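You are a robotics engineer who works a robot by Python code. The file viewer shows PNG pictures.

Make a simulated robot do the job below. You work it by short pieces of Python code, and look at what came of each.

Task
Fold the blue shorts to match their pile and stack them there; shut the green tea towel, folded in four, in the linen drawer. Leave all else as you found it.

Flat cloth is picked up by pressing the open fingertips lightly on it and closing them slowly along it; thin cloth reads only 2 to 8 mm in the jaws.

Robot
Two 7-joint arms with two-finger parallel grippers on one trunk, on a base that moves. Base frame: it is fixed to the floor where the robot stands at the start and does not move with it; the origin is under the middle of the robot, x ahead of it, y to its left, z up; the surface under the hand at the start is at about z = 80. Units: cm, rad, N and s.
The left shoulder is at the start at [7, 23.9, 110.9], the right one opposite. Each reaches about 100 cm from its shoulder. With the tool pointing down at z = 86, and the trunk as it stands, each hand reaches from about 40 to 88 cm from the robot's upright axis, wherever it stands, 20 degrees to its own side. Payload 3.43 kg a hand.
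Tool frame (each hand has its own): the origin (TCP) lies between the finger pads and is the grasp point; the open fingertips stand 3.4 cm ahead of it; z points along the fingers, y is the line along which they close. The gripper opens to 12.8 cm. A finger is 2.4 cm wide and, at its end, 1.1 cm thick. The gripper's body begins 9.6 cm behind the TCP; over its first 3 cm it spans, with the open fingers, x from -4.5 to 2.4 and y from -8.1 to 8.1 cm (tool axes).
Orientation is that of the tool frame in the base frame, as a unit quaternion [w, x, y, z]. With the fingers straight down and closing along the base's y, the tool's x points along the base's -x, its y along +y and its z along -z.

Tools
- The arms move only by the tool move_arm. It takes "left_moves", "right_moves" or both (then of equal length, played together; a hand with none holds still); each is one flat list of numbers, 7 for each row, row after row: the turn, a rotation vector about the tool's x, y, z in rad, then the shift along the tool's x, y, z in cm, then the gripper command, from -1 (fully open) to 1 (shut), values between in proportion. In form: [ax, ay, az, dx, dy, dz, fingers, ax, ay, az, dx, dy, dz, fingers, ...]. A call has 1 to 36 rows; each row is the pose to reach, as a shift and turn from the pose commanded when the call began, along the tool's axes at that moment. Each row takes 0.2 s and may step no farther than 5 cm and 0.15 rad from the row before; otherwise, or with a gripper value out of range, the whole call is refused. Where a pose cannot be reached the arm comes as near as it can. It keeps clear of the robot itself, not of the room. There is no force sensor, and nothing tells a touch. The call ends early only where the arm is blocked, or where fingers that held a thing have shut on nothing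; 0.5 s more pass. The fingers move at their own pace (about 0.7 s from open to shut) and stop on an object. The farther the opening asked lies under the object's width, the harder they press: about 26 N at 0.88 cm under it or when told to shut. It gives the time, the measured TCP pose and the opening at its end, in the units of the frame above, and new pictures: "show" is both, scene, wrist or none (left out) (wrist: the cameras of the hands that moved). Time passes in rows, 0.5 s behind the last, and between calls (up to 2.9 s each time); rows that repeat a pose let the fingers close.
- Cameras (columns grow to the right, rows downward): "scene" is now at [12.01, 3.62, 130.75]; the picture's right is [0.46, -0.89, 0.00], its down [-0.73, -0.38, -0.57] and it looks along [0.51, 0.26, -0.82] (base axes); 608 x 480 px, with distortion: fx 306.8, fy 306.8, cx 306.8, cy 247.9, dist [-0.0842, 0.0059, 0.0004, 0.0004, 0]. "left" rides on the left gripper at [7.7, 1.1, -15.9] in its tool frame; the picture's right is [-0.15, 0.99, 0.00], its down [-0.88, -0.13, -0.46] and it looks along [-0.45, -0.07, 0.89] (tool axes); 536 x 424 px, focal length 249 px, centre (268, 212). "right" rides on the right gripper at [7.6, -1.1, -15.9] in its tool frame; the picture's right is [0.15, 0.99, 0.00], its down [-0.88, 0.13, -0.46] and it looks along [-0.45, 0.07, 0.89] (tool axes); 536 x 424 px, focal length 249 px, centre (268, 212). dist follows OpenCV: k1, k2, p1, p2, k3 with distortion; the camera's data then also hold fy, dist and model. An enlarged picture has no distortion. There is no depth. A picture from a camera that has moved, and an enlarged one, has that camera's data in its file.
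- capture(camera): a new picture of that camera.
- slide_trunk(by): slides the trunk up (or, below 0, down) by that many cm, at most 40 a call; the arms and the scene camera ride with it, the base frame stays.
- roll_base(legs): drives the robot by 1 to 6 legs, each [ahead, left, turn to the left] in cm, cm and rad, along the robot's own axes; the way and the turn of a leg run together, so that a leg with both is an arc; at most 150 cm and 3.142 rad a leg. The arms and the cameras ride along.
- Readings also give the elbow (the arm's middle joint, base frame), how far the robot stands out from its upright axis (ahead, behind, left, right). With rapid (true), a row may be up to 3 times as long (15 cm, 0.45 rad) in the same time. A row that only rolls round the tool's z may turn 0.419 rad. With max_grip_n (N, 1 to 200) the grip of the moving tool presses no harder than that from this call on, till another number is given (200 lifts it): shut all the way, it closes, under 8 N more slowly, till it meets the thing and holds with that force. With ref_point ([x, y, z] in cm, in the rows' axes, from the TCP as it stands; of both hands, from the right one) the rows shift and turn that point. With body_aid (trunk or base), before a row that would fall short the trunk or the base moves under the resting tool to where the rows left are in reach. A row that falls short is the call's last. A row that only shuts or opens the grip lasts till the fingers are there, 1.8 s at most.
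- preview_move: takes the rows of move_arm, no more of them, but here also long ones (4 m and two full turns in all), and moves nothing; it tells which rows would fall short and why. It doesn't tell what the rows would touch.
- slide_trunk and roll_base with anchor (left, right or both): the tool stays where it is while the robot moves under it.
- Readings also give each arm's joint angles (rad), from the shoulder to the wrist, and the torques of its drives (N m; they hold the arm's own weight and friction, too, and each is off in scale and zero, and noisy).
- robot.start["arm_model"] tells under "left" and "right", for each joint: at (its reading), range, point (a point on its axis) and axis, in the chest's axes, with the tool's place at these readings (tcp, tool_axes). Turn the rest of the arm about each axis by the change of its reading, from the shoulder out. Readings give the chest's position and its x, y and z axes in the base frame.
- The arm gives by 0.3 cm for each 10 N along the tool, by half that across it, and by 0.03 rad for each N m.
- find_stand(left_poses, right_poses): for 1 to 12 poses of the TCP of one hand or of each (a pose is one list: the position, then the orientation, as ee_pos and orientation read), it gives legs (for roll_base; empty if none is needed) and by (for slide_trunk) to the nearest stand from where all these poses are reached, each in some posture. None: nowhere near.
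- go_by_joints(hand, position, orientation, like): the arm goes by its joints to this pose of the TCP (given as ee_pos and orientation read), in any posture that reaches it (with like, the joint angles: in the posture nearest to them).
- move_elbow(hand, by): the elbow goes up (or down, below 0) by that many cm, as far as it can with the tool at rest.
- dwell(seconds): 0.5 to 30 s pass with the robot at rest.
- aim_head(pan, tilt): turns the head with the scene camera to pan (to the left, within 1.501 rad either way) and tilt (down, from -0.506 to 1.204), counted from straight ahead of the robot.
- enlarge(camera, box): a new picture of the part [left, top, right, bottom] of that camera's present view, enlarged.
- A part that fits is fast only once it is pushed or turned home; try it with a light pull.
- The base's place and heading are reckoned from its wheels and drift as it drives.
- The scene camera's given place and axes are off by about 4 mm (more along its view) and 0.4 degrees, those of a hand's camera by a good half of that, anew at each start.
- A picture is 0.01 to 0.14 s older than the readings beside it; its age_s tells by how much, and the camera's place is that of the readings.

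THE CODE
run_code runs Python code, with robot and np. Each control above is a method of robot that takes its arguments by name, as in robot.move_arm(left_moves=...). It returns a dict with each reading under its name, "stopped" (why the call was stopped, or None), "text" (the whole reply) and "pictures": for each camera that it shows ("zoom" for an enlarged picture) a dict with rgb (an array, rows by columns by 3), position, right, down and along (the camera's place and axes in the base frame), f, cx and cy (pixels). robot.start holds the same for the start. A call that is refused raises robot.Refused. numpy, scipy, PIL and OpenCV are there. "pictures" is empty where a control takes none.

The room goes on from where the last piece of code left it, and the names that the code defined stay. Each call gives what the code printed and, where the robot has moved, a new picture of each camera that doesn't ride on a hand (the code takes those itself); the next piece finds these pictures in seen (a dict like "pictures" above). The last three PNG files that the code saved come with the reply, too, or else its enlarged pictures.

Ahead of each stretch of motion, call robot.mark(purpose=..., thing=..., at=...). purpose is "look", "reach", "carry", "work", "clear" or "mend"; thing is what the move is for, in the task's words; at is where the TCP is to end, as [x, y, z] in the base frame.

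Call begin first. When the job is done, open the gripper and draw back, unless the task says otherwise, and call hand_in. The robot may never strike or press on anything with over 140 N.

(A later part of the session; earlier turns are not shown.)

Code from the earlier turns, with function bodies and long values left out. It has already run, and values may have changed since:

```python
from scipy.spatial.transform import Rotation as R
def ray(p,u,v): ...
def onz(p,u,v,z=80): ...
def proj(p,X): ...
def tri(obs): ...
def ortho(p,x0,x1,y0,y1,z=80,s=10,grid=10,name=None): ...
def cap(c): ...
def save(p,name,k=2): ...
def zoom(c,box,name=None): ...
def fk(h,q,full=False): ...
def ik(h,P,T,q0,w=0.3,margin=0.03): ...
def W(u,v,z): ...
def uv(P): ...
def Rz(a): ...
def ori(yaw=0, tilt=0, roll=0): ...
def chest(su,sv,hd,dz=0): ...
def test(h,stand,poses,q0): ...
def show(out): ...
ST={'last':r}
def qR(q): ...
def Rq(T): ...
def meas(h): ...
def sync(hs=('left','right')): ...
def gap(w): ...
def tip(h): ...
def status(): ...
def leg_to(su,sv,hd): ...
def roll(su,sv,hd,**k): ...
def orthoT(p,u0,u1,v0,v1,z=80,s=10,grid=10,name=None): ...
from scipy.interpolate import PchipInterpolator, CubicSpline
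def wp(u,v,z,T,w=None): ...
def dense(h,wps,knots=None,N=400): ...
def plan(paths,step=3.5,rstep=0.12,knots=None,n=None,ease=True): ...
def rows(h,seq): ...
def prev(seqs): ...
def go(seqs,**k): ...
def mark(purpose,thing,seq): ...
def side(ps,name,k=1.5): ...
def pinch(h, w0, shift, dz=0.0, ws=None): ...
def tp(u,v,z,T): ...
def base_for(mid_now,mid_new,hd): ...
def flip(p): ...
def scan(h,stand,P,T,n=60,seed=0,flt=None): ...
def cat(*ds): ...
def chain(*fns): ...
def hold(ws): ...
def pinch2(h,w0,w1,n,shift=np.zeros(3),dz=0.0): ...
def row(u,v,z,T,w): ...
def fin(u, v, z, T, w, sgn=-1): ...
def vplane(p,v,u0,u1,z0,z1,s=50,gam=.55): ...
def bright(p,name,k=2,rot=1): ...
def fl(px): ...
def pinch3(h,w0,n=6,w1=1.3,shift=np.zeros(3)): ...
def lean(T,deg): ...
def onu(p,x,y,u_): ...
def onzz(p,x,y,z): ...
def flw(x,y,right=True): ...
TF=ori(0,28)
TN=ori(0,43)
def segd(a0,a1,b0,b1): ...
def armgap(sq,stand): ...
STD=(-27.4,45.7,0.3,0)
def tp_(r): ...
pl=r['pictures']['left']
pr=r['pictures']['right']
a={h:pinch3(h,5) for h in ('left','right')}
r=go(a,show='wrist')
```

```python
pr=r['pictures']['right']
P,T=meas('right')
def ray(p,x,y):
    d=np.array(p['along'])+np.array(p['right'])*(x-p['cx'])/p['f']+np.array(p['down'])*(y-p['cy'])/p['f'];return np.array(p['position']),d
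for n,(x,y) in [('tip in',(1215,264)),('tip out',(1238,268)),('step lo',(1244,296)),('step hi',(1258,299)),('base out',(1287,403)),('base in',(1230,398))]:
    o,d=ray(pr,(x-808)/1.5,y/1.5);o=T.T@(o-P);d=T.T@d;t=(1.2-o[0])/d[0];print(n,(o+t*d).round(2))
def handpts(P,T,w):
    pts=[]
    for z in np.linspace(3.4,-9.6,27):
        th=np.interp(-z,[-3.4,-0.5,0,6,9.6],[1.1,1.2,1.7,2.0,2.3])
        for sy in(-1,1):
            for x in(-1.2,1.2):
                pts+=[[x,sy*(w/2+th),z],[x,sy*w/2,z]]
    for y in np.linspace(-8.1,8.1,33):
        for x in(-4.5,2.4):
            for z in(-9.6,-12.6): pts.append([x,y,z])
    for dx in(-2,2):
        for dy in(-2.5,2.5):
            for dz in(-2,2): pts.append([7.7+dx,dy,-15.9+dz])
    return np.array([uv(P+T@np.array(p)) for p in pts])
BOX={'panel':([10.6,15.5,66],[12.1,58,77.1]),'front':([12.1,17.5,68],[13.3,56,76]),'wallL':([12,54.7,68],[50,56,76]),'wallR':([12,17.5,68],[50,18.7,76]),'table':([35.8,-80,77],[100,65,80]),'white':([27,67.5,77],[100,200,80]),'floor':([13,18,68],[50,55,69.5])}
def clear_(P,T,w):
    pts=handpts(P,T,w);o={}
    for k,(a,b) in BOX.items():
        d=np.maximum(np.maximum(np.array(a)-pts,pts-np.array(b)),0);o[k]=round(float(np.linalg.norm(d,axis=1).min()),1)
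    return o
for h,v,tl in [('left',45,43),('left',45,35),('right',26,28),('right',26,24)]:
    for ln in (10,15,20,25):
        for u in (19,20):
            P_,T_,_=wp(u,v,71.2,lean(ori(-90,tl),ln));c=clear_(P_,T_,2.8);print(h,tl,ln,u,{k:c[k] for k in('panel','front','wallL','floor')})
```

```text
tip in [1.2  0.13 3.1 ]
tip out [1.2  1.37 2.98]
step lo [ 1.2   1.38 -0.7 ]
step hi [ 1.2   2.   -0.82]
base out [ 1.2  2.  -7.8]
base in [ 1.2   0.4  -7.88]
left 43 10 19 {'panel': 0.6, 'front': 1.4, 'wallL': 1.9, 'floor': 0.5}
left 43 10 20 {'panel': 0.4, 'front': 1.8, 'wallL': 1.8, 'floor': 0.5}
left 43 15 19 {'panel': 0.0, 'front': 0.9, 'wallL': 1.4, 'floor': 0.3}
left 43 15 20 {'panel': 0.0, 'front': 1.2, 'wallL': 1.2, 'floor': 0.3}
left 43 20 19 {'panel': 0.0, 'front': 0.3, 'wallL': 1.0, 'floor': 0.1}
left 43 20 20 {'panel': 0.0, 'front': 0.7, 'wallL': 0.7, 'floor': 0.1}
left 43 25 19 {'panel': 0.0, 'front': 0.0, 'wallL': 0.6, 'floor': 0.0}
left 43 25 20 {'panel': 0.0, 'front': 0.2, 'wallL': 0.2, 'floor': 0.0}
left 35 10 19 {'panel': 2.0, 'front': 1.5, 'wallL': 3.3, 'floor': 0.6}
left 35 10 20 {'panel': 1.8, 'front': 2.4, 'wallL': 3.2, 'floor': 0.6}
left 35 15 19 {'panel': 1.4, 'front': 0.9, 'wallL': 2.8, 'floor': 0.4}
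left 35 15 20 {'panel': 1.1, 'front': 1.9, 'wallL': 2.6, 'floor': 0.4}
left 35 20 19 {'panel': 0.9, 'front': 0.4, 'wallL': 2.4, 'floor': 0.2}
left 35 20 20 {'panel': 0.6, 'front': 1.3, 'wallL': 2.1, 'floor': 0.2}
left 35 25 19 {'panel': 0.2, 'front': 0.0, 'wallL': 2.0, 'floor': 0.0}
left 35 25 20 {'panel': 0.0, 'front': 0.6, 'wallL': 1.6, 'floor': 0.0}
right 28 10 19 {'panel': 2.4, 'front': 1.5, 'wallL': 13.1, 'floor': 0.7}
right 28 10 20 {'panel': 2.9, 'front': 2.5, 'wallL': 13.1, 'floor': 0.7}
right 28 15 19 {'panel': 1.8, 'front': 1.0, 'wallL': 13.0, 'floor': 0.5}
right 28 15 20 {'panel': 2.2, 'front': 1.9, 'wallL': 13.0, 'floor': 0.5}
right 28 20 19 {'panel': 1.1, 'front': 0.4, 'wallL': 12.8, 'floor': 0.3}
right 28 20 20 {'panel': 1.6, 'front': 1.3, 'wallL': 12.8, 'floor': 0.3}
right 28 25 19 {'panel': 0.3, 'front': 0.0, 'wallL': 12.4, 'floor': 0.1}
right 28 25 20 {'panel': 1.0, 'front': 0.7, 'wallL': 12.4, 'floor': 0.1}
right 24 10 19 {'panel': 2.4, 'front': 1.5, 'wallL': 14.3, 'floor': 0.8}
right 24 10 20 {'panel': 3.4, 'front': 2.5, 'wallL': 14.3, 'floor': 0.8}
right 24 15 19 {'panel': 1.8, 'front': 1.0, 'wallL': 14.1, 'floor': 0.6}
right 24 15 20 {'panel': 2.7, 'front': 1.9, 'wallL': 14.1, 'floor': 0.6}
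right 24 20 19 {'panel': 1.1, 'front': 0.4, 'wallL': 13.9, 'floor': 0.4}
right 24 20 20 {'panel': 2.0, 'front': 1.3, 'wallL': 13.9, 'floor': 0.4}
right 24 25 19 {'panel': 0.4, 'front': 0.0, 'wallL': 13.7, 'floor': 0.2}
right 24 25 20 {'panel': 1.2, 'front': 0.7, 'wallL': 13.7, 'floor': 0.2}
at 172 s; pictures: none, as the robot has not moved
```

```python
SP=19.1
def pairwp(u,v,z,yaw,tl,tr,ln=0,sp=SP,w=None):
    d=np.array([np.cos(np.radians(yaw)),np.sin(np.radians(yaw))])*sp/2
    return {'left':wp(u-d[0],v-d[1],z,lean(ori(yaw,tl),ln),w),'right':wp(u+d[0],v+d[1],z,lean(ori(yaw,tr),ln),w)}
def pairseq(keys,kn,step=3.2,rstep=0.11):
    f=PchipInterpolator(np.array(kn,float)/kn[-1],np.array(keys,float))
    ss=np.linspace(0,1,301);pp=[pairwp(*f(s)) for s in ss]
    c=np.array([max(max(np.linalg.norm(pp[i+1][h][0]-pp[i][h][0])/step,np.linalg.norm(R.from_matrix(pp[i+1][h][1]@pp[i][h][1].T).as_rotvec())/rstep) for h in('left','right')) for i in range(300)])
    cum=np.r_[0,np.cumsum(c+1e-6)];n=int(np.ceil(cum[-1]+1.6));wts=np.ones(n);wts[[0,-1]]=.4;wts[[1,-2]]=.8
    tt=np.cumsum(wts)/wts.sum()*cum[-1];o={'left':[],'right':[]}
    for t in tt:
        d=pairwp(*f(np.interp(t,cum,ss)))
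        for h in o:o[h].append((d[h][0],d[h][1],1.))
    return o
k1=[(54.25,41.92,80.45,0.4,43,28,0),(54.1,41.9,87,0.4,43,28,0),(52.5,41.6,95,-5,42,28,0),(47,40,99,-30,39,27,0),(38,36.8,99,-72,35,25,0),(33,35,98,-90,33,24,0)]
s1=pairseq(k1,[0,6,14,24,38,46])
k2=[(33,35,98,-90,33,24,0),(33.6,35,92,-90,33,24,0),(33.4,35,86.5,-90,33,24,1),(30.5,35,82.3,-90,33,24,5),(25,35,76.3,-90,33,24,12),(19.5,35,71.5,-90,33,24,18)]
s2=pairseq(k2,[0,6,11.5,16.5,24.5,32],step=2.4)
p=prev(s1);print(armgap(s1,STD))
for i in range(len(s1['left'])): print(i,tp_(s1['left'][i]),tp_(s1['right'][i]))
al=cat(s1,s2);print(len(al['left']));print(armgap(al,STD))
sub={h:s[::2]+[s[-1]] for h,s in al.items()};p=prev(sub)
for h in al:
    o=test(h,STD,[x[:2] for x in al[h]],ST['last'][h+'_joint angles'])
    for x in o[::3]+[o[-1]]: print(h,x[0].round(2),round(x[1],2),x[3].round(0))
```

```text
20 rows; every row is in reach
[2.8, 2.7, 2.5, 2.8, 3.5, 4.1, 4.0, 4.0, 3.9, 3.8, 3.8, 3.7, 3.7, 3.7, 3.6, 3.6, 3.6, 3.5, 3.5, 3.5]
0 [44.7 41.9 81.7] [63.8 42.  81.7]
1 [44.6 41.8 84.3] [63.7 42.  84.3]
2 [44.5 41.8 87.4] [63.6 42.  87.4]
3 [44.2 41.9 90.6] [63.3 41.7 90.6]
4 [43.5 42.2 93.6] [62.6 41.2 93.6]
5 [42.3 42.8 96.2] [61.2 40.1 96.2]
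6 [41.1 43.4 97.5] [59.6 38.7 97.5]
7 [40.1 44.  98.4] [58.  37.3 98.4]
8 [39.2 44.5 98.9] [56.3 35.9 98.9]
9 [38.4 45.  99. ] [54.4 34.6 99. ]
10 [37.7 45.4 99. ] [52.5 33.3 99. ]
11 [37.1 45.7 99. ] [50.5 32.1 99. ]
12 [36.6 45.9 99. ] [48.5 31.  99. ]
13 [36.1 46.1 99. ] [46.3 29.9 99. ]
14 [35.7 46.1 99. ] [44.1 28.9 99. ]
15 [35.2 45.9 99. ] [41.7 28.  99. ]
16 [34.6 45.7 98.9] [39.1 27.1 98.9]
17 [34.  45.3 98.6] [36.4 26.3 98.6]
18 [33.3 44.8 98.2] [34.2 25.7 98.2]
19 [33.  44.6 98. ] [33.  25.5 98. ]
36
[2.8, 2.7, 2.5, 2.8, 3.5, 4.1, 4.0, 4.0, 3.9, 3.8, 3.8, 3.7, 3.7, 3.7, 3.6, 3.6, 3.6, 3.5, 3.5, 3.5, 3.5, 3.5, 3.5, 3.5, 3.5, 3.5, 3.5, 3.5, 3.5, 3.5, 3.5, 3.5, 3.5, 3.5, 3.5, 3.5]
19 rows; every row is in reach
left [ 1.41  0.2  -1.63  1.71  0.66 -1.48  1.58] 0.0 [ 21.  75. 104.]
left [ 1.53  0.22 -1.54  1.76  0.8  -1.56  1.52] 0.0 [ 22.  76. 110.]
left [ 1.62  0.34 -1.44  1.9   0.98 -1.49  1.29] 0.0 [ 20.  81. 114.]
left [ 1.62  0.49 -1.38  1.96  1.16 -1.33  0.93] 0.0 [ 18.  87. 114.]
left [ 1.59  0.57 -1.34  1.93  1.39 -1.22  0.49] 0.0 [ 17.  90. 113.]
left [ 1.56  0.57 -1.28  1.82  1.62 -1.23  0.03] 0.0 [ 17.  90. 112.]
left [ 1.53  0.52 -1.25  1.71  1.78 -1.32 -0.33] 0.0 [ 18.  88. 111.]
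left [ 1.49  0.51 -1.27  1.7   1.76 -1.31 -0.4 ] 0.0 [ 18.  88. 109.]
left [ 1.39  0.52 -1.31  1.72  1.67 -1.23 -0.43] 0.0 [ 17.  88. 105.]
left [ 1.3   0.57 -1.37  1.87  1.49 -1.12 -0.36] 0.0 [ 16.  90. 102.]
left [ 1.2   0.62 -1.42  2.06  1.21 -1.05 -0.21] 0.0 [13. 92. 98.]
left [ 1.06  0.64 -1.46  2.21  0.89 -1.06 -0.08] 0.0 [11. 93. 94.]
left [ 1.    0.65 -1.48  2.26  0.76 -1.07 -0.03] 0.0 [ 9. 93. 92.]
right [ 1.52  0.   -1.67  0.63 -1.84  1.09 -2.43] 0.0 [ 22.  25. 109.]
right [ 1.64  0.03 -1.64  0.69 -1.8   1.21 -2.41] 0.0 [ 22.  24. 114.]
right [ 1.75  0.11 -1.65  0.89 -1.81  1.39 -2.08] 0.0 [ 22.  20. 119.]
right [ 1.8   0.19 -1.68  1.09 -1.8   1.58 -1.68] 0.0 [ 21.  17. 121.]
right [ 1.83  0.26 -1.69  1.27 -1.76  1.74 -1.29] 0.0 [ 20.  14. 121.]
right [ 1.84  0.34 -1.67  1.43 -1.65  1.89 -0.89] 0.0 [ 19.  10. 122.]
right [ 1.84  0.43 -1.66  1.62 -1.51  1.97 -0.47] 0.0 [ 18.   7. 121.]
right [ 1.8   0.45 -1.67  1.66 -1.52  1.94 -0.39] 0.0 [ 18.   6. 120.]
right [ 1.71  0.45 -1.72  1.69 -1.6   1.86 -0.36] 0.0 [ 19.   6. 116.]
right [ 1.63  0.48 -1.77  1.85 -1.72  1.79 -0.19] 0.0 [ 19.   5. 113.]
right [ 1.56  0.51 -1.82  2.05 -1.87  1.77  0.03] 0.0 [ 18.   4. 110.]
right [ 1.47  0.5  -1.9   2.21 -2.04  1.8   0.26] 0.0 [ 18.   4. 106.]
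right [ 1.42  0.49 -1.93  2.27 -2.12  1.83  0.35] 0.0 [ 18.   4. 104.]
at 172 s; pictures: scene
```

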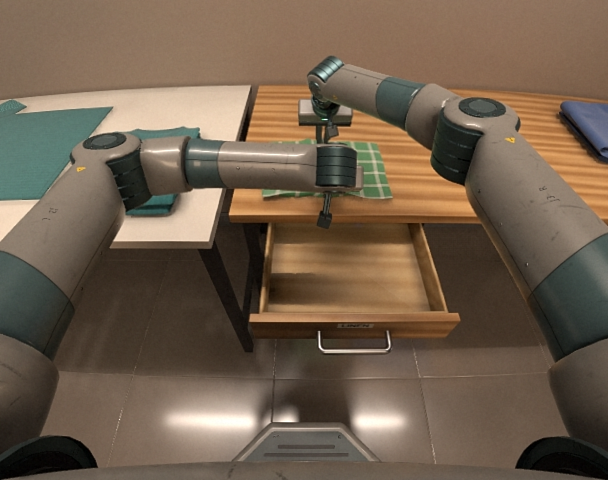

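```python
mark('carry','green tea towel',s1['right'])
r=go(s1,show='wrist')
side([r['pictures']['left'],r['pictures']['right']],'w.png')
zoom('scene',[230,120,470,360],'z.png')
```

```text
t 176.8 stopped None
left tip uvz [33.09 44.47 97.91] dev [ 0.09 -0.07 -0.09] 0.003 w 1.01 q [ 1.56  0.51 -1.27  1.74  1.8  -1.31 -0.35] el [ 18.  88. 111.]
right tip uvz [33.01 25.45 97.96] dev [ 0.01  0.01 -0.05] 0.004 w 0.43 q [ 2.06  0.42 -1.95  1.7  -1.32  1.75 -0.42] el [ 16.   7. 128.]
base [-27.4  45.7   0. ] 0.3 chest z 110.64
at 178 s; pictures: scene, w.png, z.png
```

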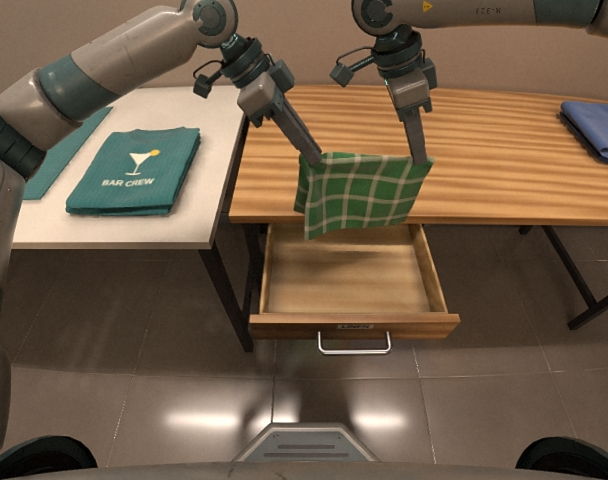

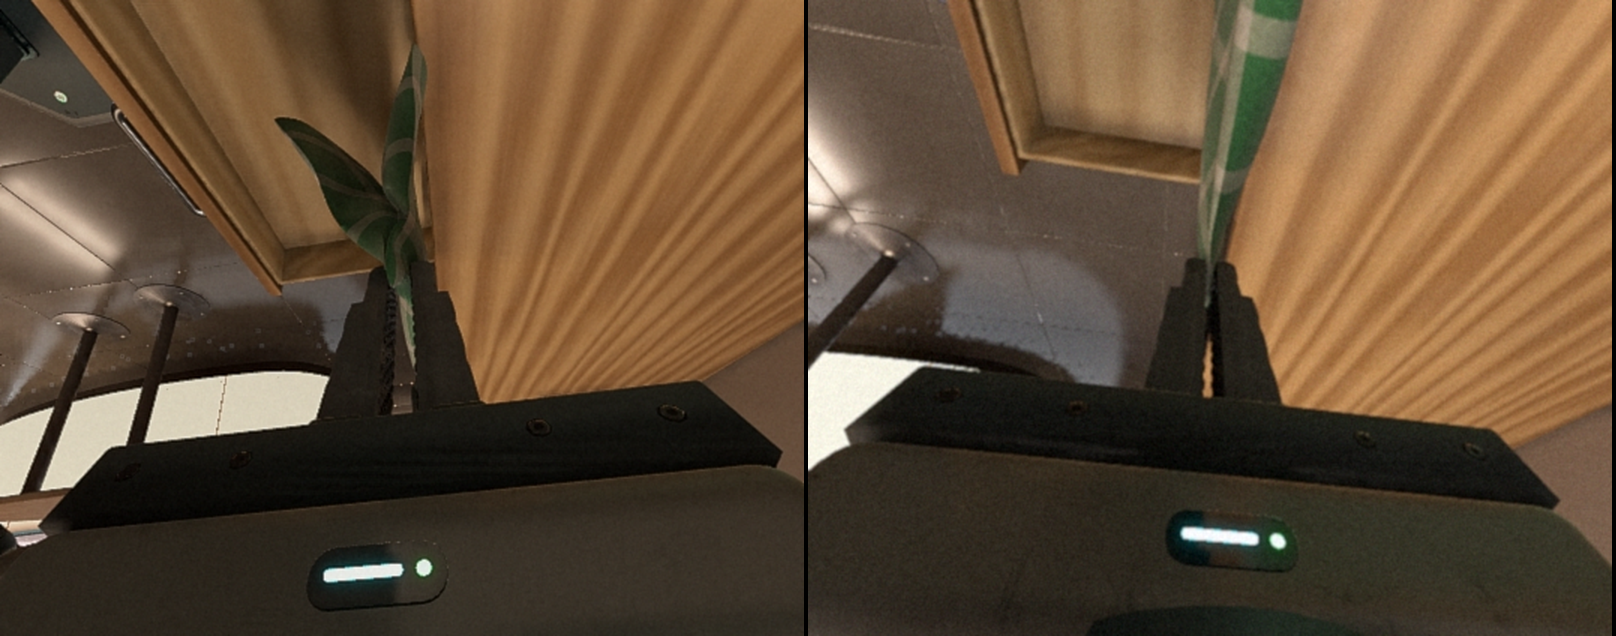

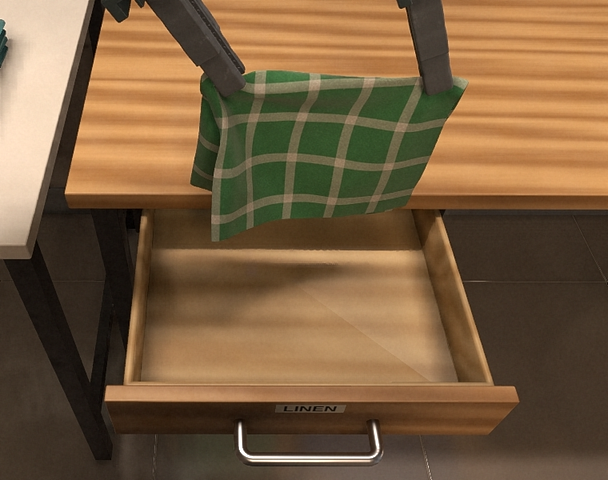

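```python
zs=zoom('scene',[280,135,450,255],'z1.png')
zl=zoom('left',[160,10,340,210],'z2.png')
zr=zoom('right',[200,0,360,240],'z3.png')
```

```text
at 178 s; pictures: z1.png, z2.png, z3.png
```

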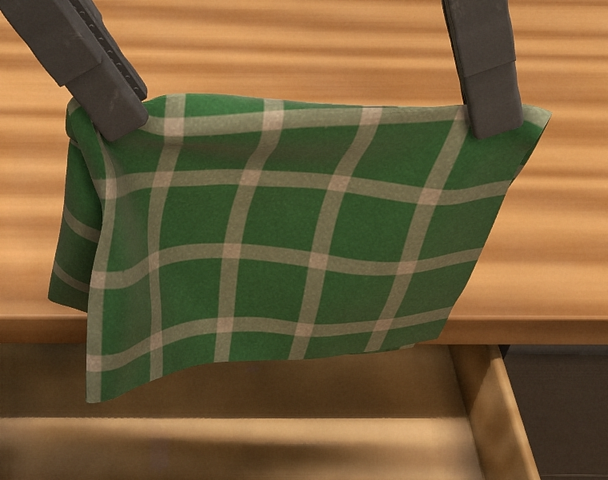

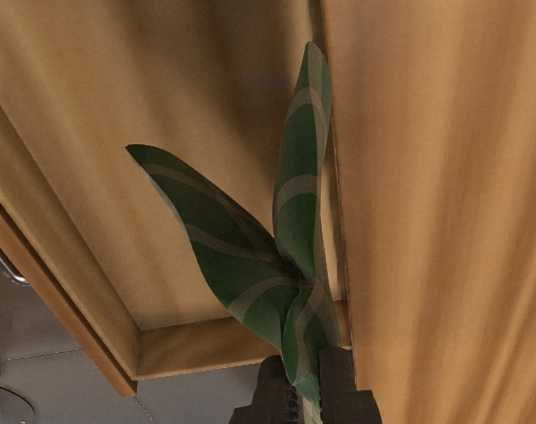

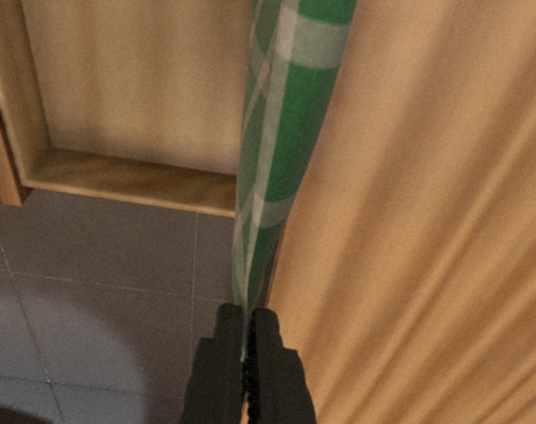

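```python
import cv2
def ray(p,x,y):
    fy=p.get('fy',p['f'])
    a,b=(x-p['cx'])/p['f'],(y-p['cy'])/fy
    if p.get('dist') is not None and np.any(p['dist']):
        a,b=cv2.undistortPoints(np.array([[[a,b]]],float),np.eye(3),np.array(p['dist'],float))[0,0]
    d=np.array(p['along'])+np.array(p['right'])*a+np.array(p['down'])*b
    return np.array(p['position']),d/np.linalg.norm(d)
for n,a,b in [('near-left',(89,403),(126,147)),('far-left',(49,298),(310,41))]:
    X,e=tri([(zs,*a),(zl,*b)]);print(n,uv(X).round(1),e)
def onu(p,x,y,u):
    o,d=ray(p,x,y);o2=uv(o);d2=uv(o+d)-o2;return (o2+d2*(u-o2[0])/d2[0]).round(1)
for n,a in [('near-right bottom',(437,339)),('mid bottom',(290,359)),('crest R',(549,112)),('crest mid',(300,100))]:
    print(n,onu(zs,*a,32),onu(zs,*a,33))
print(onzz(zs,300,318,80),onzz(zl,335,150,80))
```

```text
near-left [25.3 46.6 83.6] [0.1, 0.1]
far-left [35.1 49.2 82.4] [0.11, 0.11]
near-right bottom [32.  24.9 82. ] [33.  24.5 80.9]
mid bottom [32.  33.9 80.1] [33.  33.6 78.9]
crest R [32.  23.5 98.7] [33. 23. 98.]
crest mid [32.  36.1 99.3] [33.  35.9 98.6]
[35.7 32.8 80. ] [36.06 42.14 80.  ]
at 178 s; pictures: none, as the robot has not moved
```

```python
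k2=[(33,35,98,-90,33,24,0),(32.2,35,94.5,-90,32,24,6),(31.8,35,91,-90,31,24,18),(32.2,35,88,-90,30,24,30)]
s2=pairseq(k2,[0,3.5,7,10.5],step=2.6,rstep=0.1)
p=prev(s2);print(armgap(s2,STD))
if 'every row' in p['text']:
    mark('carry','green tea towel',s2['right'])
    r=go(s2,show='wrist')
    side([r['pictures']['left'],r['pictures']['right']],'w.png')
    zs=zoom('scene',[260,170,440,310],'z1.png')
```

```text
8 rows; every row is in reach
[3.4, 3.3, 3.2, 3.1, 3.0, 2.9, 2.8, 2.8]
t 180.1 stopped None
left tip uvz [32.27 44.48 87.98] dev [ 0.07 -0.05 -0.03] 0.005 w 1.04 q [ 1.41  0.6  -1.44  2.17  0.99 -1.13 -0.07] el [ 16.  92. 105.]
right tip uvz [32.19 25.41 87.96] dev [-0.   -0.04 -0.04] 0.001 w 0.36 q [ 1.97  0.45 -2.09  2.18 -1.91  1.59  0.26] el [ 17.   6. 125.]
base [-27.4  45.7   0. ] 0.3 chest z 110.66
at 181 s; pictures: scene, w.png, z1.png
```

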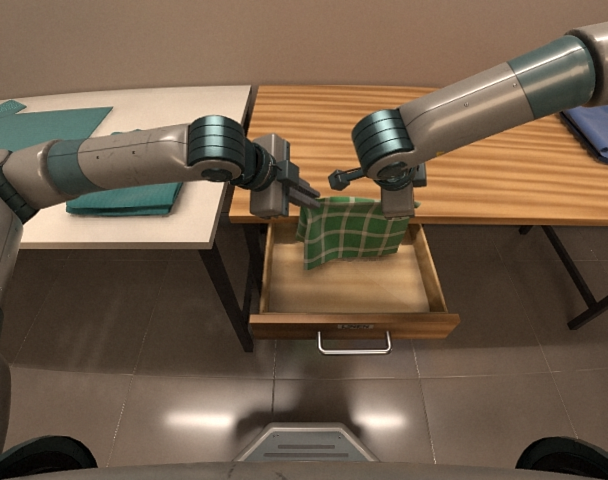

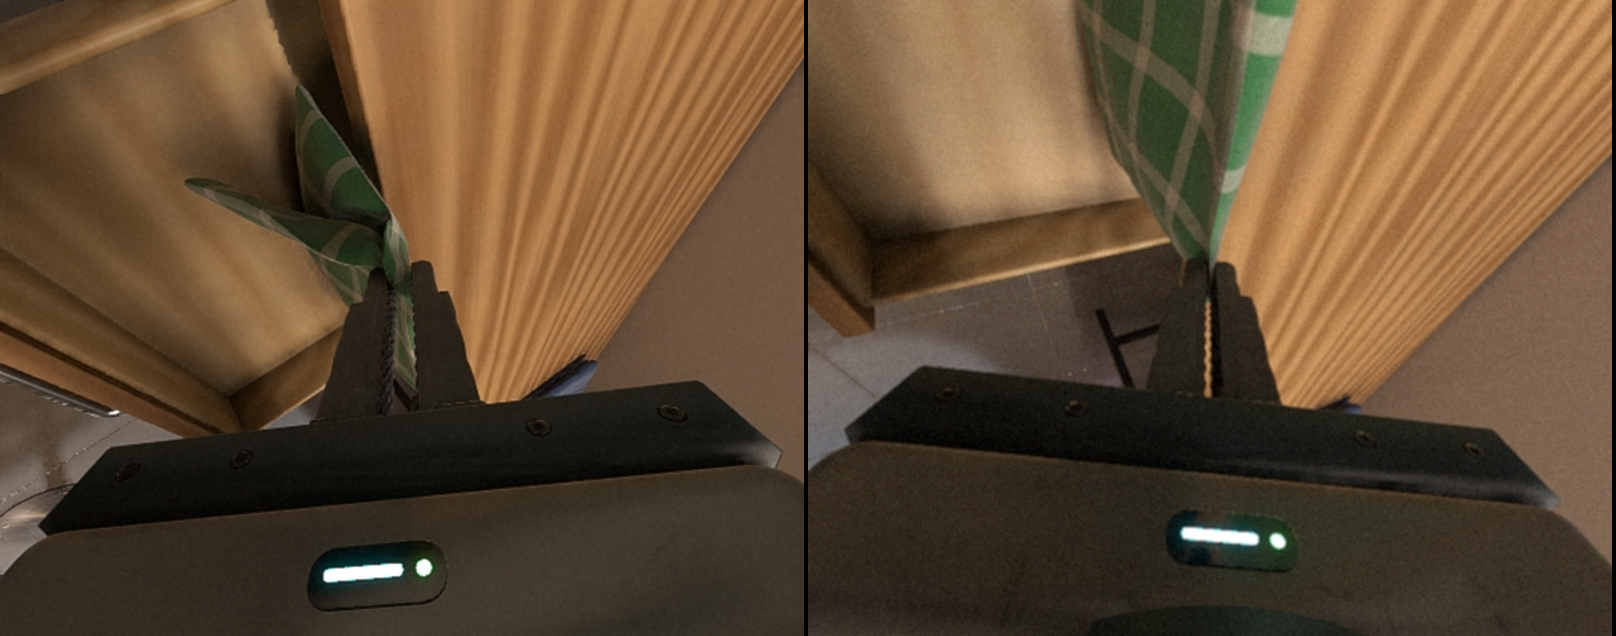

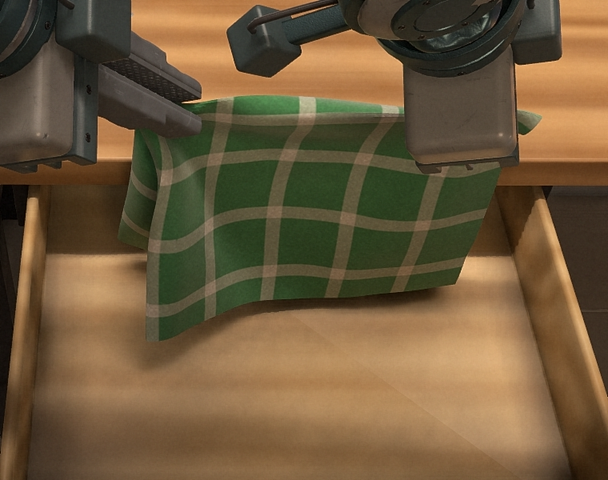

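```python
pl=r['pictures']['left'];pr=r['pictures']['right']
for n,a,b in [('near-left',(147,341),(186/1.5,181/1.5)),('far-left',(119,238),(298/1.5,86/1.5))]:
    X,e=tri([(zs,*a),(pl,*b)]);print(n,uv(X).round(1),e)
X,e=tri([(zs,456,284),(pr,(1113-808)/1.5,158/1.5)]);print('near-right',uv(X).round(1),e)
for a in [(262,299),(205,321),(335,297)]:
    print([onu(zs,*a,u) for u in(28,30,32,33)])
zl=zoom('left',[100,30,320,230],'z2.png')
zr=zoom('right',[140,0,360,200],'z3.png')
```

```text
near-left [25.2 46.8 73.1] [0.15, 0.15]
far-left [34.8 49.1 72.7] [0.16, 0.16]
near-right [31.8 24.1 71.3] [0.27, 0.27]
[array([28. , 39. , 74.2]), array([30. , 38.7, 71.5]), array([32. , 38.4, 68.8]), array([33. , 38.2, 67.4])]
[array([28. , 42.9, 71.5]), array([30. , 42.7, 68.7]), array([32. , 42.6, 65.8]), array([33. , 42.5, 64.4])]
[array([28. , 34. , 74.5]), array([30. , 33.4, 71.8]), array([32. , 32.9, 69.1]), array([33. , 32.6, 67.7])]
at 181 s; pictures: z2.png, z3.png
```

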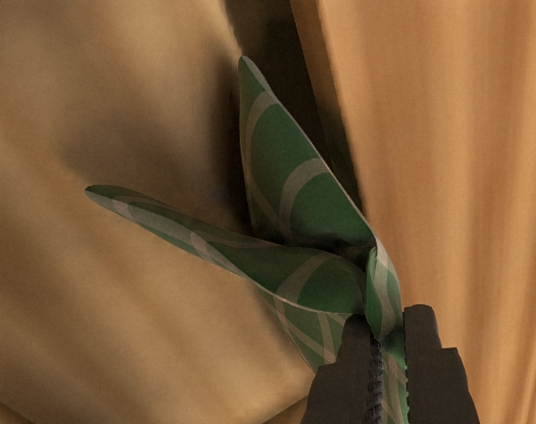

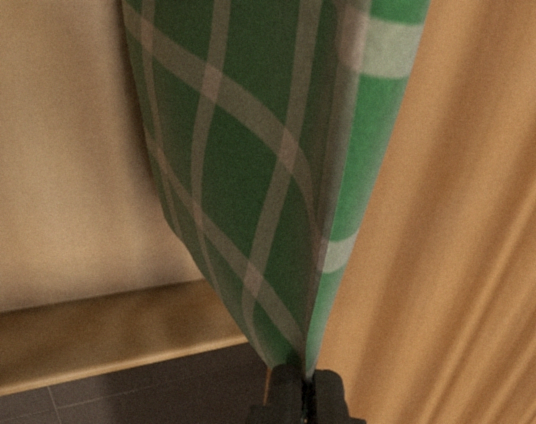

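```python
k3=[(32.2,35,88,-90,30,24,30),(25,35,88.8,-90,29,23,14),(18,35,88.6,-90,28,22,0),(15,35,87.8,-90,28,22,-6)]
s3=pairseq(k3,[0,8,16,20],step=2.8,rstep=0.1)
k4=[(15,35,87.8,-90,28,22,-6),(16.3,35,86.2,-90,28,22,-7),(19.5,35,83.4,-90,28,22,-9),(25.5,35,77.4,-90,27,22,-10),(31.5,35,71.5,-90,26,22,-4)]
s4=pairseq(k4,[0,2,6.3,14.8,23.2],step=2.4)
al=cat(s3,s4);p=prev(al);print(len(s3['left']),armgap(al,STD))
for h in al:
    for x in al[h][-6:]: print(h,tp_(x),clear_(x[0],x[1],1.0))
    print('open',clear_(*al[h][-1][:2],2.6))
```

```text
20 rows; every row is in reach
8 [2.8, 2.8, 2.9, 2.9, 2.9, 3.0, 3.0, 3.0, 3.0, 3.0, 3.0, 3.0, 2.9, 2.9, 2.8, 2.7, 2.7, 2.6, 2.5, 2.5]
left [24.7 44.6 78.2] {'panel': 10.9, 'front': 9.9, 'wallL': 8.7, 'wallR': 24.9, 'table': 7.3, 'white': 10.7, 'floor': 7.9}
left [26.2 44.6 76.7] {'panel': 12.5, 'front': 11.3, 'wallL': 8.0, 'wallR': 24.8, 'table': 5.6, 'white': 9.6, 'floor': 6.4}
left [27.9 44.6 75.1] {'panel': 13.4, 'front': 12.9, 'wallL': 7.3, 'wallR': 24.8, 'table': 4.3, 'white': 8.7, 'floor': 4.8}
left [29.5 44.6 73.5] {'panel': 13.2, 'front': 13.0, 'wallL': 6.6, 'wallR': 24.8, 'table': 3.0, 'white': 7.8, 'floor': 3.2}
left [30.8 44.6 72.2] {'panel': 13.2, 'front': 12.8, 'wallL': 6.1, 'wallR': 24.8, 'table': 1.7, 'white': 7.3, 'floor': 2.0}
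left [31.5 44.6 71.5] {'panel': 13.3, 'front': 12.7, 'wallL': 5.9, 'wallR': 24.8, 'table': 1.1, 'white': 7.1, 'floor': 1.4}
open {'panel': 13.3, 'front': 12.7, 'wallL': 5.8, 'wallR': 24.8, 'table': 0.3, 'white': 7.1, 'floor': 1.3}
right [24.7 25.5 78.2] {'panel': 11.0, 'front': 9.9, 'wallL': 19.7, 'wallR': 6.1, 'table': 7.9, 'white': 28.4, 'floor': 8.0}
right [26.2 25.4 76.7] {'panel': 12.5, 'front': 11.3, 'wallL': 18.6, 'wallR': 5.7, 'table': 6.3, 'white': 27.8, 'floor': 6.4}
right [27.9 25.5 75.1] {'panel': 13.9, 'front': 12.9, 'wallL': 17.6, 'wallR': 5.6, 'table': 4.7, 'white': 27.2, 'floor': 4.9}
right [29.5 25.4 73.5] {'panel': 13.6, 'front': 13.4, 'wallL': 16.7, 'wallR': 5.6, 'table': 3.0, 'white': 26.7, 'floor': 3.3}
right [30.8 25.5 72.2] {'panel': 13.5, 'front': 13.1, 'wallL': 16.1, 'wallR': 5.6, 'table': 1.8, 'white': 26.3, 'floor': 2.1}
right [31.5 25.5 71.5] {'panel': 13.5, 'front': 13.1, 'wallL': 15.8, 'wallR': 5.6, 'table': 1.1, 'white': 26.1, 'floor': 1.4}
open {'panel': 13.5, 'front': 13.1, 'wallL': 15.8, 'wallR': 5.6, 'table': 0.3, 'white': 26.1, 'floor': 1.4}
at 181 s; pictures: scene
```

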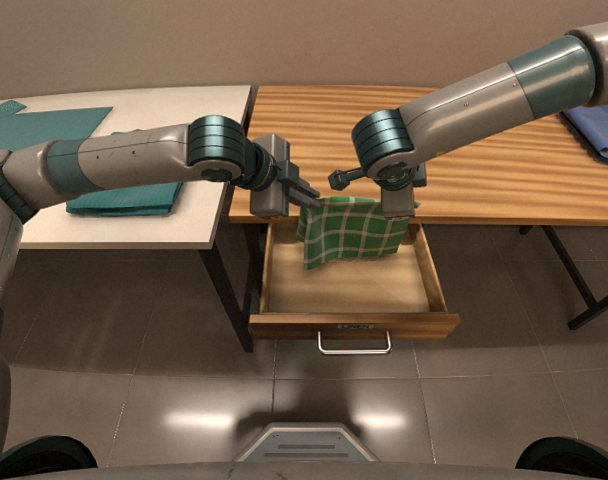

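```python
mark('carry','green tea towel',s3['right'])
r=go(s3,show='wrist')
side([r['pictures']['left'],r['pictures']['right']],'w.png')
zs=zoom('scene',[260,220,440,360],'z1.png')
zl=zoom('left',[130,20,370,230],'z2.png')
```

```text
t 183.1 stopped None
left tip uvz [15.1  44.53 87.71] dev [ 0.1  -0.02 -0.09] 0.003 w 1.01 q [ 1.44  0.57 -1.39  2.26  1.61 -1.23  0.12] el [ 17.  91. 107.]
right tip uvz [15.02 25.44 87.77] dev [ 0.01 -0.01 -0.03] 0.007 w 0.36 q [ 1.97  0.51 -1.98  2.26 -1.3   1.57  0.04] el [ 16.   4. 125.]
base [-27.4  45.7   0. ] 0.3 chest z 110.68
at 184 s; pictures: scene, w.png, z1.png, z2.png
```

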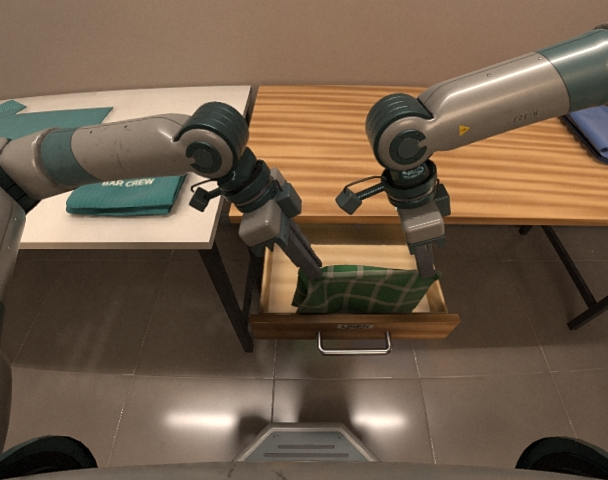

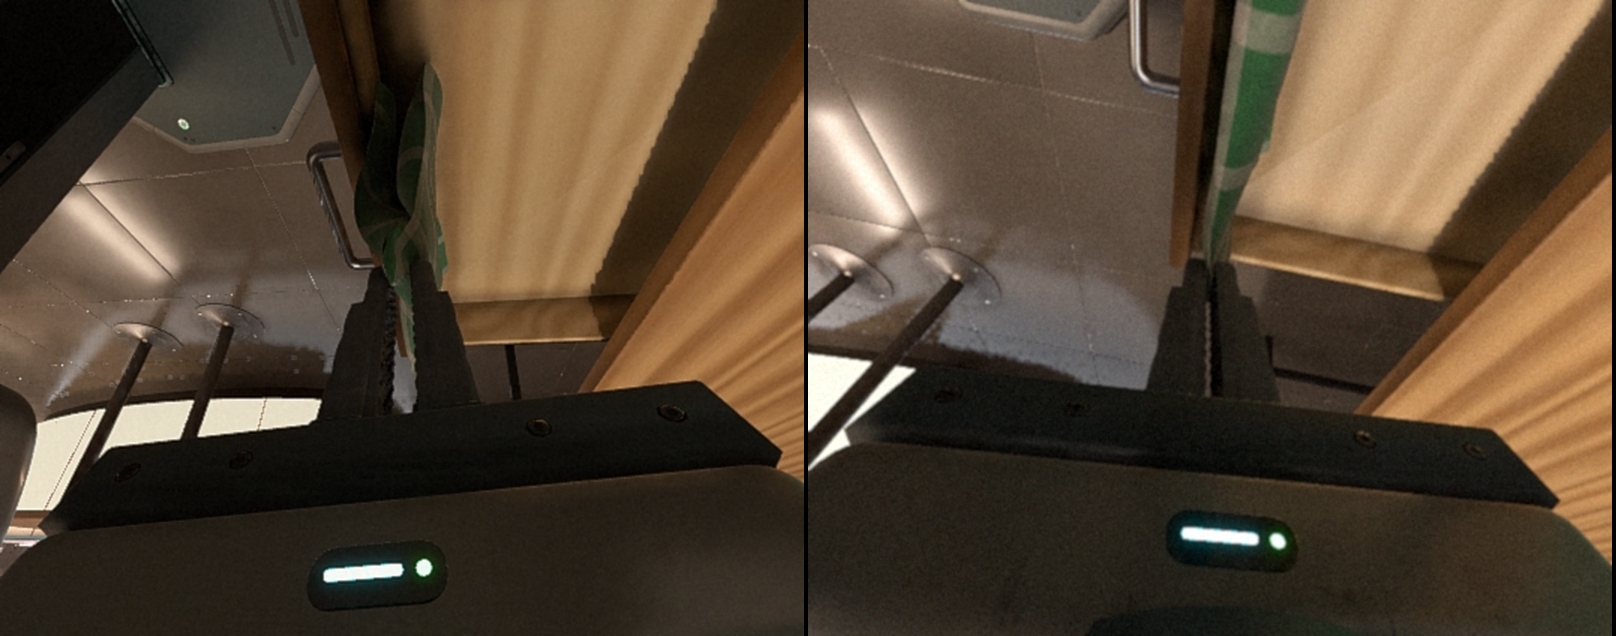

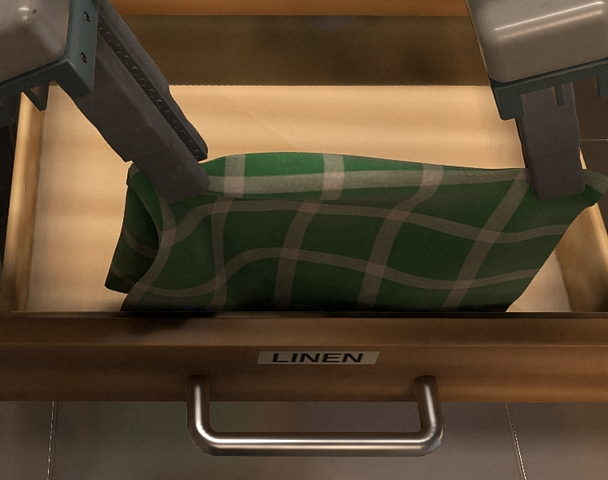

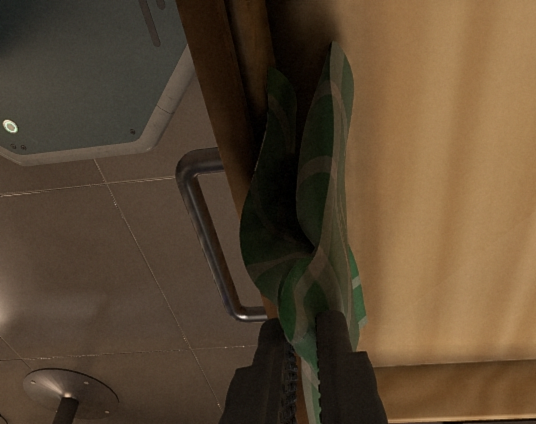

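```python
pl=r['pictures']['left'];pr=r['pictures']['right']
X,e=tri([(zs,106,287),(zl,334,42)]);print('far-left',uv(X).round(1),e)
print(onzz(zl,272,67,72),onzz(zl,366,322,71.3),onzz(zl,360,280,71.3))
print(onzz(pr,(1268-808)/1.5,150/1.5,71.2))
zr=zoom('right',[220,0,380,200],'z3.png')
# table edge and drawer front again
for x,y in [(1612,150),(1360,410)]: print('table edge',onzz(pr,(x-808)/1.5,y/1.5,80))
k4=[(15,35,87.8,-90,28,22,-6),(16.2,35,86.1,-90,28,22,-7),(19.5,35,83.3,-90,28,22,-9),(25.5,35,77.5,-90,27,22,-9),(31.8,35,71.5,-90,26,22,0)]
s4=pairseq(k4,[0,2,6.3,14.8,23.4],step=2.0)
p=prev(s4)
for x in s4['left']: print(tp_(x),clear_(x[0],x[1],1.0)['table'])
print(clear_(*s4['left'][-1][:2],2.8))
```

```text
far-left [16.7 49.4 72.4] [0.1, 0.1]
[13.36 48.37 72.  ] [17.79 27.08 71.3 ] [17.44 32.07 71.3 ]
[17.36 26.08 71.2 ]
table edge [34.55 33.49 80.  ]
table edge [34.15  3.53 80.  ]
14 rows; every row is in reach
[15.4 44.6 87.2] 19.9
[16.3 44.6 86. ] 18.4
[17.6 44.6 84.8] 16.4
[19.1 44.6 83.7] 14.5
[20.5 44.6 82.4] 12.7
[21.8 44.6 81.1] 11.0
[23.2 44.6 79.8] 9.3
[24.5 44.6 78.5] 7.7
[25.8 44.6 77.2] 6.3
[27.2 44.6 75.9] 5.1
[28.6 44.6 74.5] 4.1
[30.1 44.6 73.1] 2.8
[31.2 44.6 72. ] 1.9
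[31.8 44.6 71.5] 1.5
{'panel': 12.6, 'front': 12.1, 'wallL': 6.0, 'wallR': 24.8, 'table': 0.5, 'white': 7.2, 'floor': 1.5}
at 184 s; pictures: scene, z3.png
```

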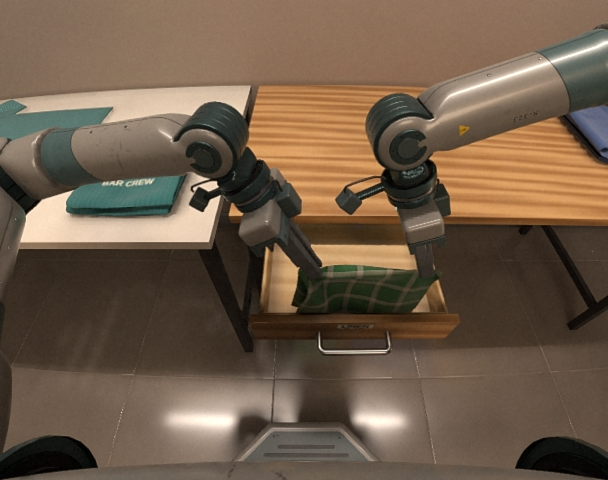

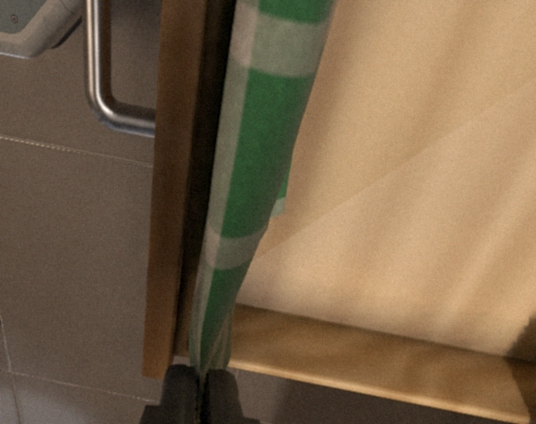

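```python
k4=[(15,35,87.8,-90,28,22,-6),(15.7,35,86.3,-90,28,22,-7),(19.3,35,83.4,-90,28,22,-9),(25.8,35,77.5,-90,27,22,-6),(32.6,35,71.5,-90,26,22,6)]
s4=pairseq(k4,[0,1.7,6.3,15,24],step=2.0)
p=prev(s4)
print([clear_(x[0],x[1],1.0)['table'] for x in s4['left']],clear_(*s4['left'][-1][:2],2.8),clear_(*s4['right'][-1][:2],2.8))
if 'every row' in p['text']:
    mark('carry','green tea towel',s4['right'])
    r=go(s4,show='wrist')
    side([r['pictures']['left'],r['pictures']['right']],'w.png')
    zs=zoom('scene',[250,200,450,350],'z1.png')
```

```text
14 rows; every row is in reach
[20.0, 18.3, 16.3, 14.4, 12.7, 11.0, 9.5, 8.1, 6.8, 5.4, 4.1, 2.8, 1.9, 1.4] {'panel': 12.1, 'front': 11.4, 'wallL': 5.7, 'wallR': 24.8, 'table': 0.5, 'white': 7.1, 'floor': 1.2} {'panel': 12.2, 'front': 11.6, 'wallL': 15.7, 'wallR': 5.6, 'table': 0.5, 'white': 26.1, 'floor': 1.3}
t 187.5 stopped None
left tip uvz [32.66 44.43 71.5 ] dev [ 0.06 -0.12  0.  ] 0.001 w 1.01 q [ 1.25  0.49 -1.52  1.77  1.31 -1.06 -0.33] el [17. 87. 98.]
right tip uvz [32.66 25.46 71.57] dev [0.07 0.02 0.06] 0.005 w 0.4 q [ 1.68  0.41 -2.13  1.79 -1.75  1.41 -0.13] el [ 20.   8. 114.]
base [-27.4  45.7   0. ] 0.3 chest z 110.67
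at 188 s; pictures: scene, w.png, z1.png
```

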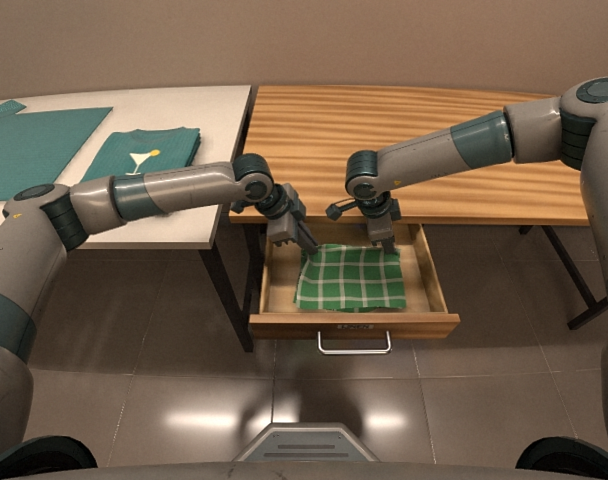

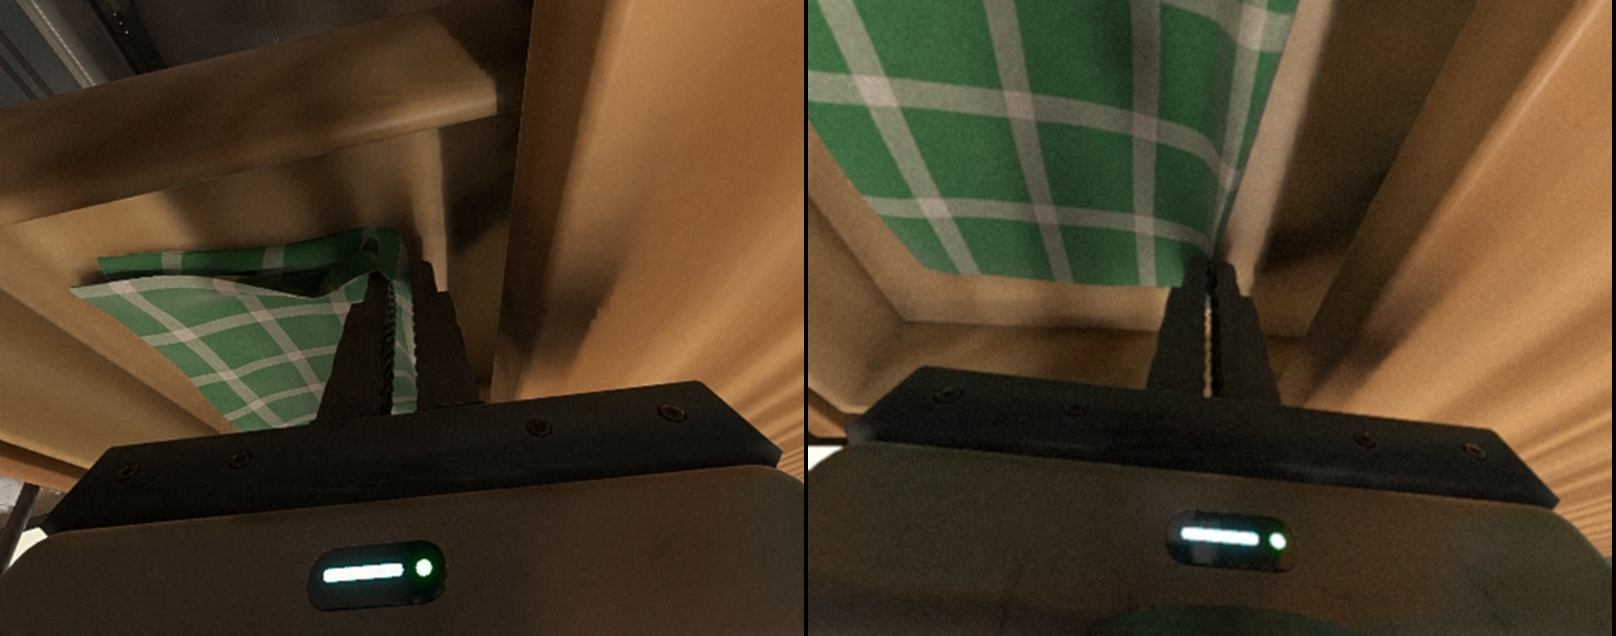

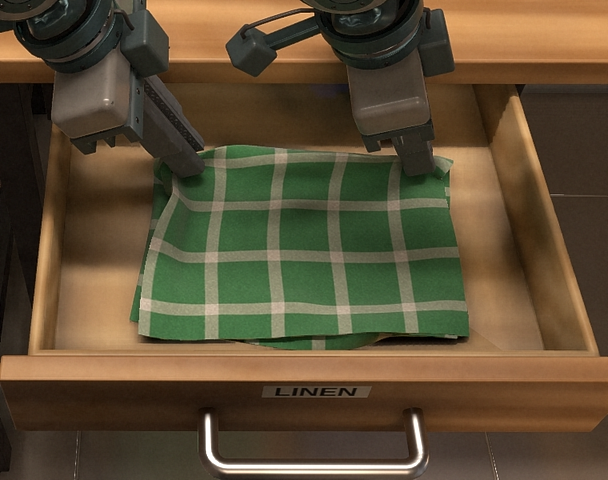

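```python
z1=zoom('scene',[330,265,420,325],'z1.png')
z2=zoom('left',[40,130,290,260],'z2.png')
z3=zoom('right',[0,80,270,240],'z3.png')
```

```text
at 188 s; pictures: z1.png, z2.png, z3.png
```

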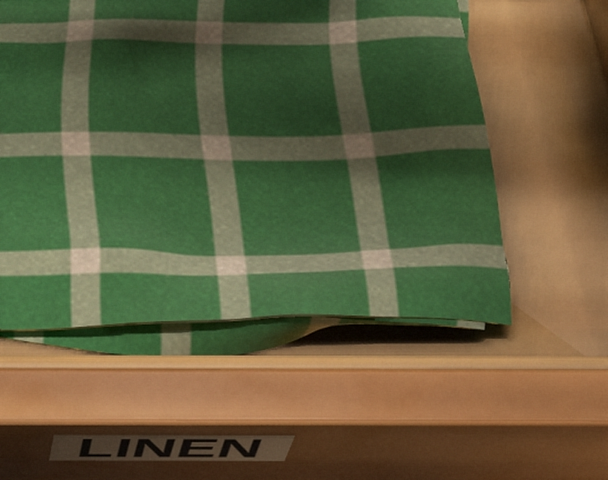

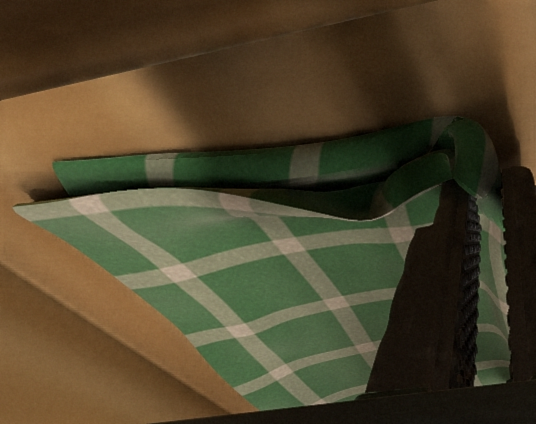

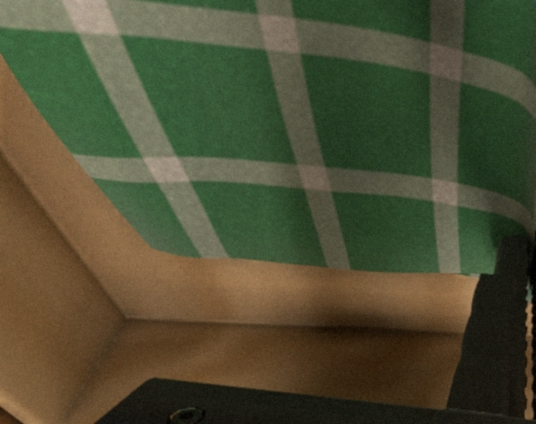

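```python
def pairwp(u,v,z,yaw,tl,tr,ln=0,dz=0,du=0,sp=SP,w=None):
    s=np.sqrt(sp**2-dz**2-du**2)
    d=np.array([np.cos(np.radians(yaw)),np.sin(np.radians(yaw))])*s/2
    return {'left':wp(u-d[0]-du/2,v-d[1],z-dz/2,lean(ori(yaw,tl),ln),w),'right':wp(u+d[0]+du/2,v+d[1],z+dz/2,lean(ori(yaw,tr),ln),w)}
k5=[(32.6,35,71.5,-90,26,22,6,0),(25.8,35,78.4,-90,27,22,-2,0.3),(19.3,35,85.3,-90,28,22,-6,0.8),(14.9,35,89.2,-90,28,22,-6,1.2)]
s5=pairseq(k5,[0,9.7,19.2,25.2],step=2.6)
p=prev(s5)
if 'every row' in p['text']:
    mark('mend','green tea towel',s5['right'])
    r=go(s5,show='wrist')
    side([r['pictures']['left'],r['pictures']['right']],'w.png')
    zl=zoom('left',[130,20,370,230],'z2.png')
    zr=zoom('right',[220,0,380,200],'z3.png')
```

```text
12 rows; every row is in reach
t 190.6 stopped None
left tip uvz [15.02 44.44 88.51] dev [ 0.12 -0.1  -0.09] 0.003 w 1.01 q [ 1.45  0.56 -1.37  2.26  1.62 -1.25  0.12] el [ 17.  90. 107.]
right tip uvz [15.   25.46 89.72] dev [ 0.11 -0.01 -0.09] 0.004 w 0.36 q [ 2.    0.52 -1.95  2.25 -1.25  1.6   0.02] el [ 16.   4. 126.]
base [-27.4  45.7   0. ] 0.4 chest z 110.71
at 192 s; pictures: scene, w.png, z2.png, z3.png
```

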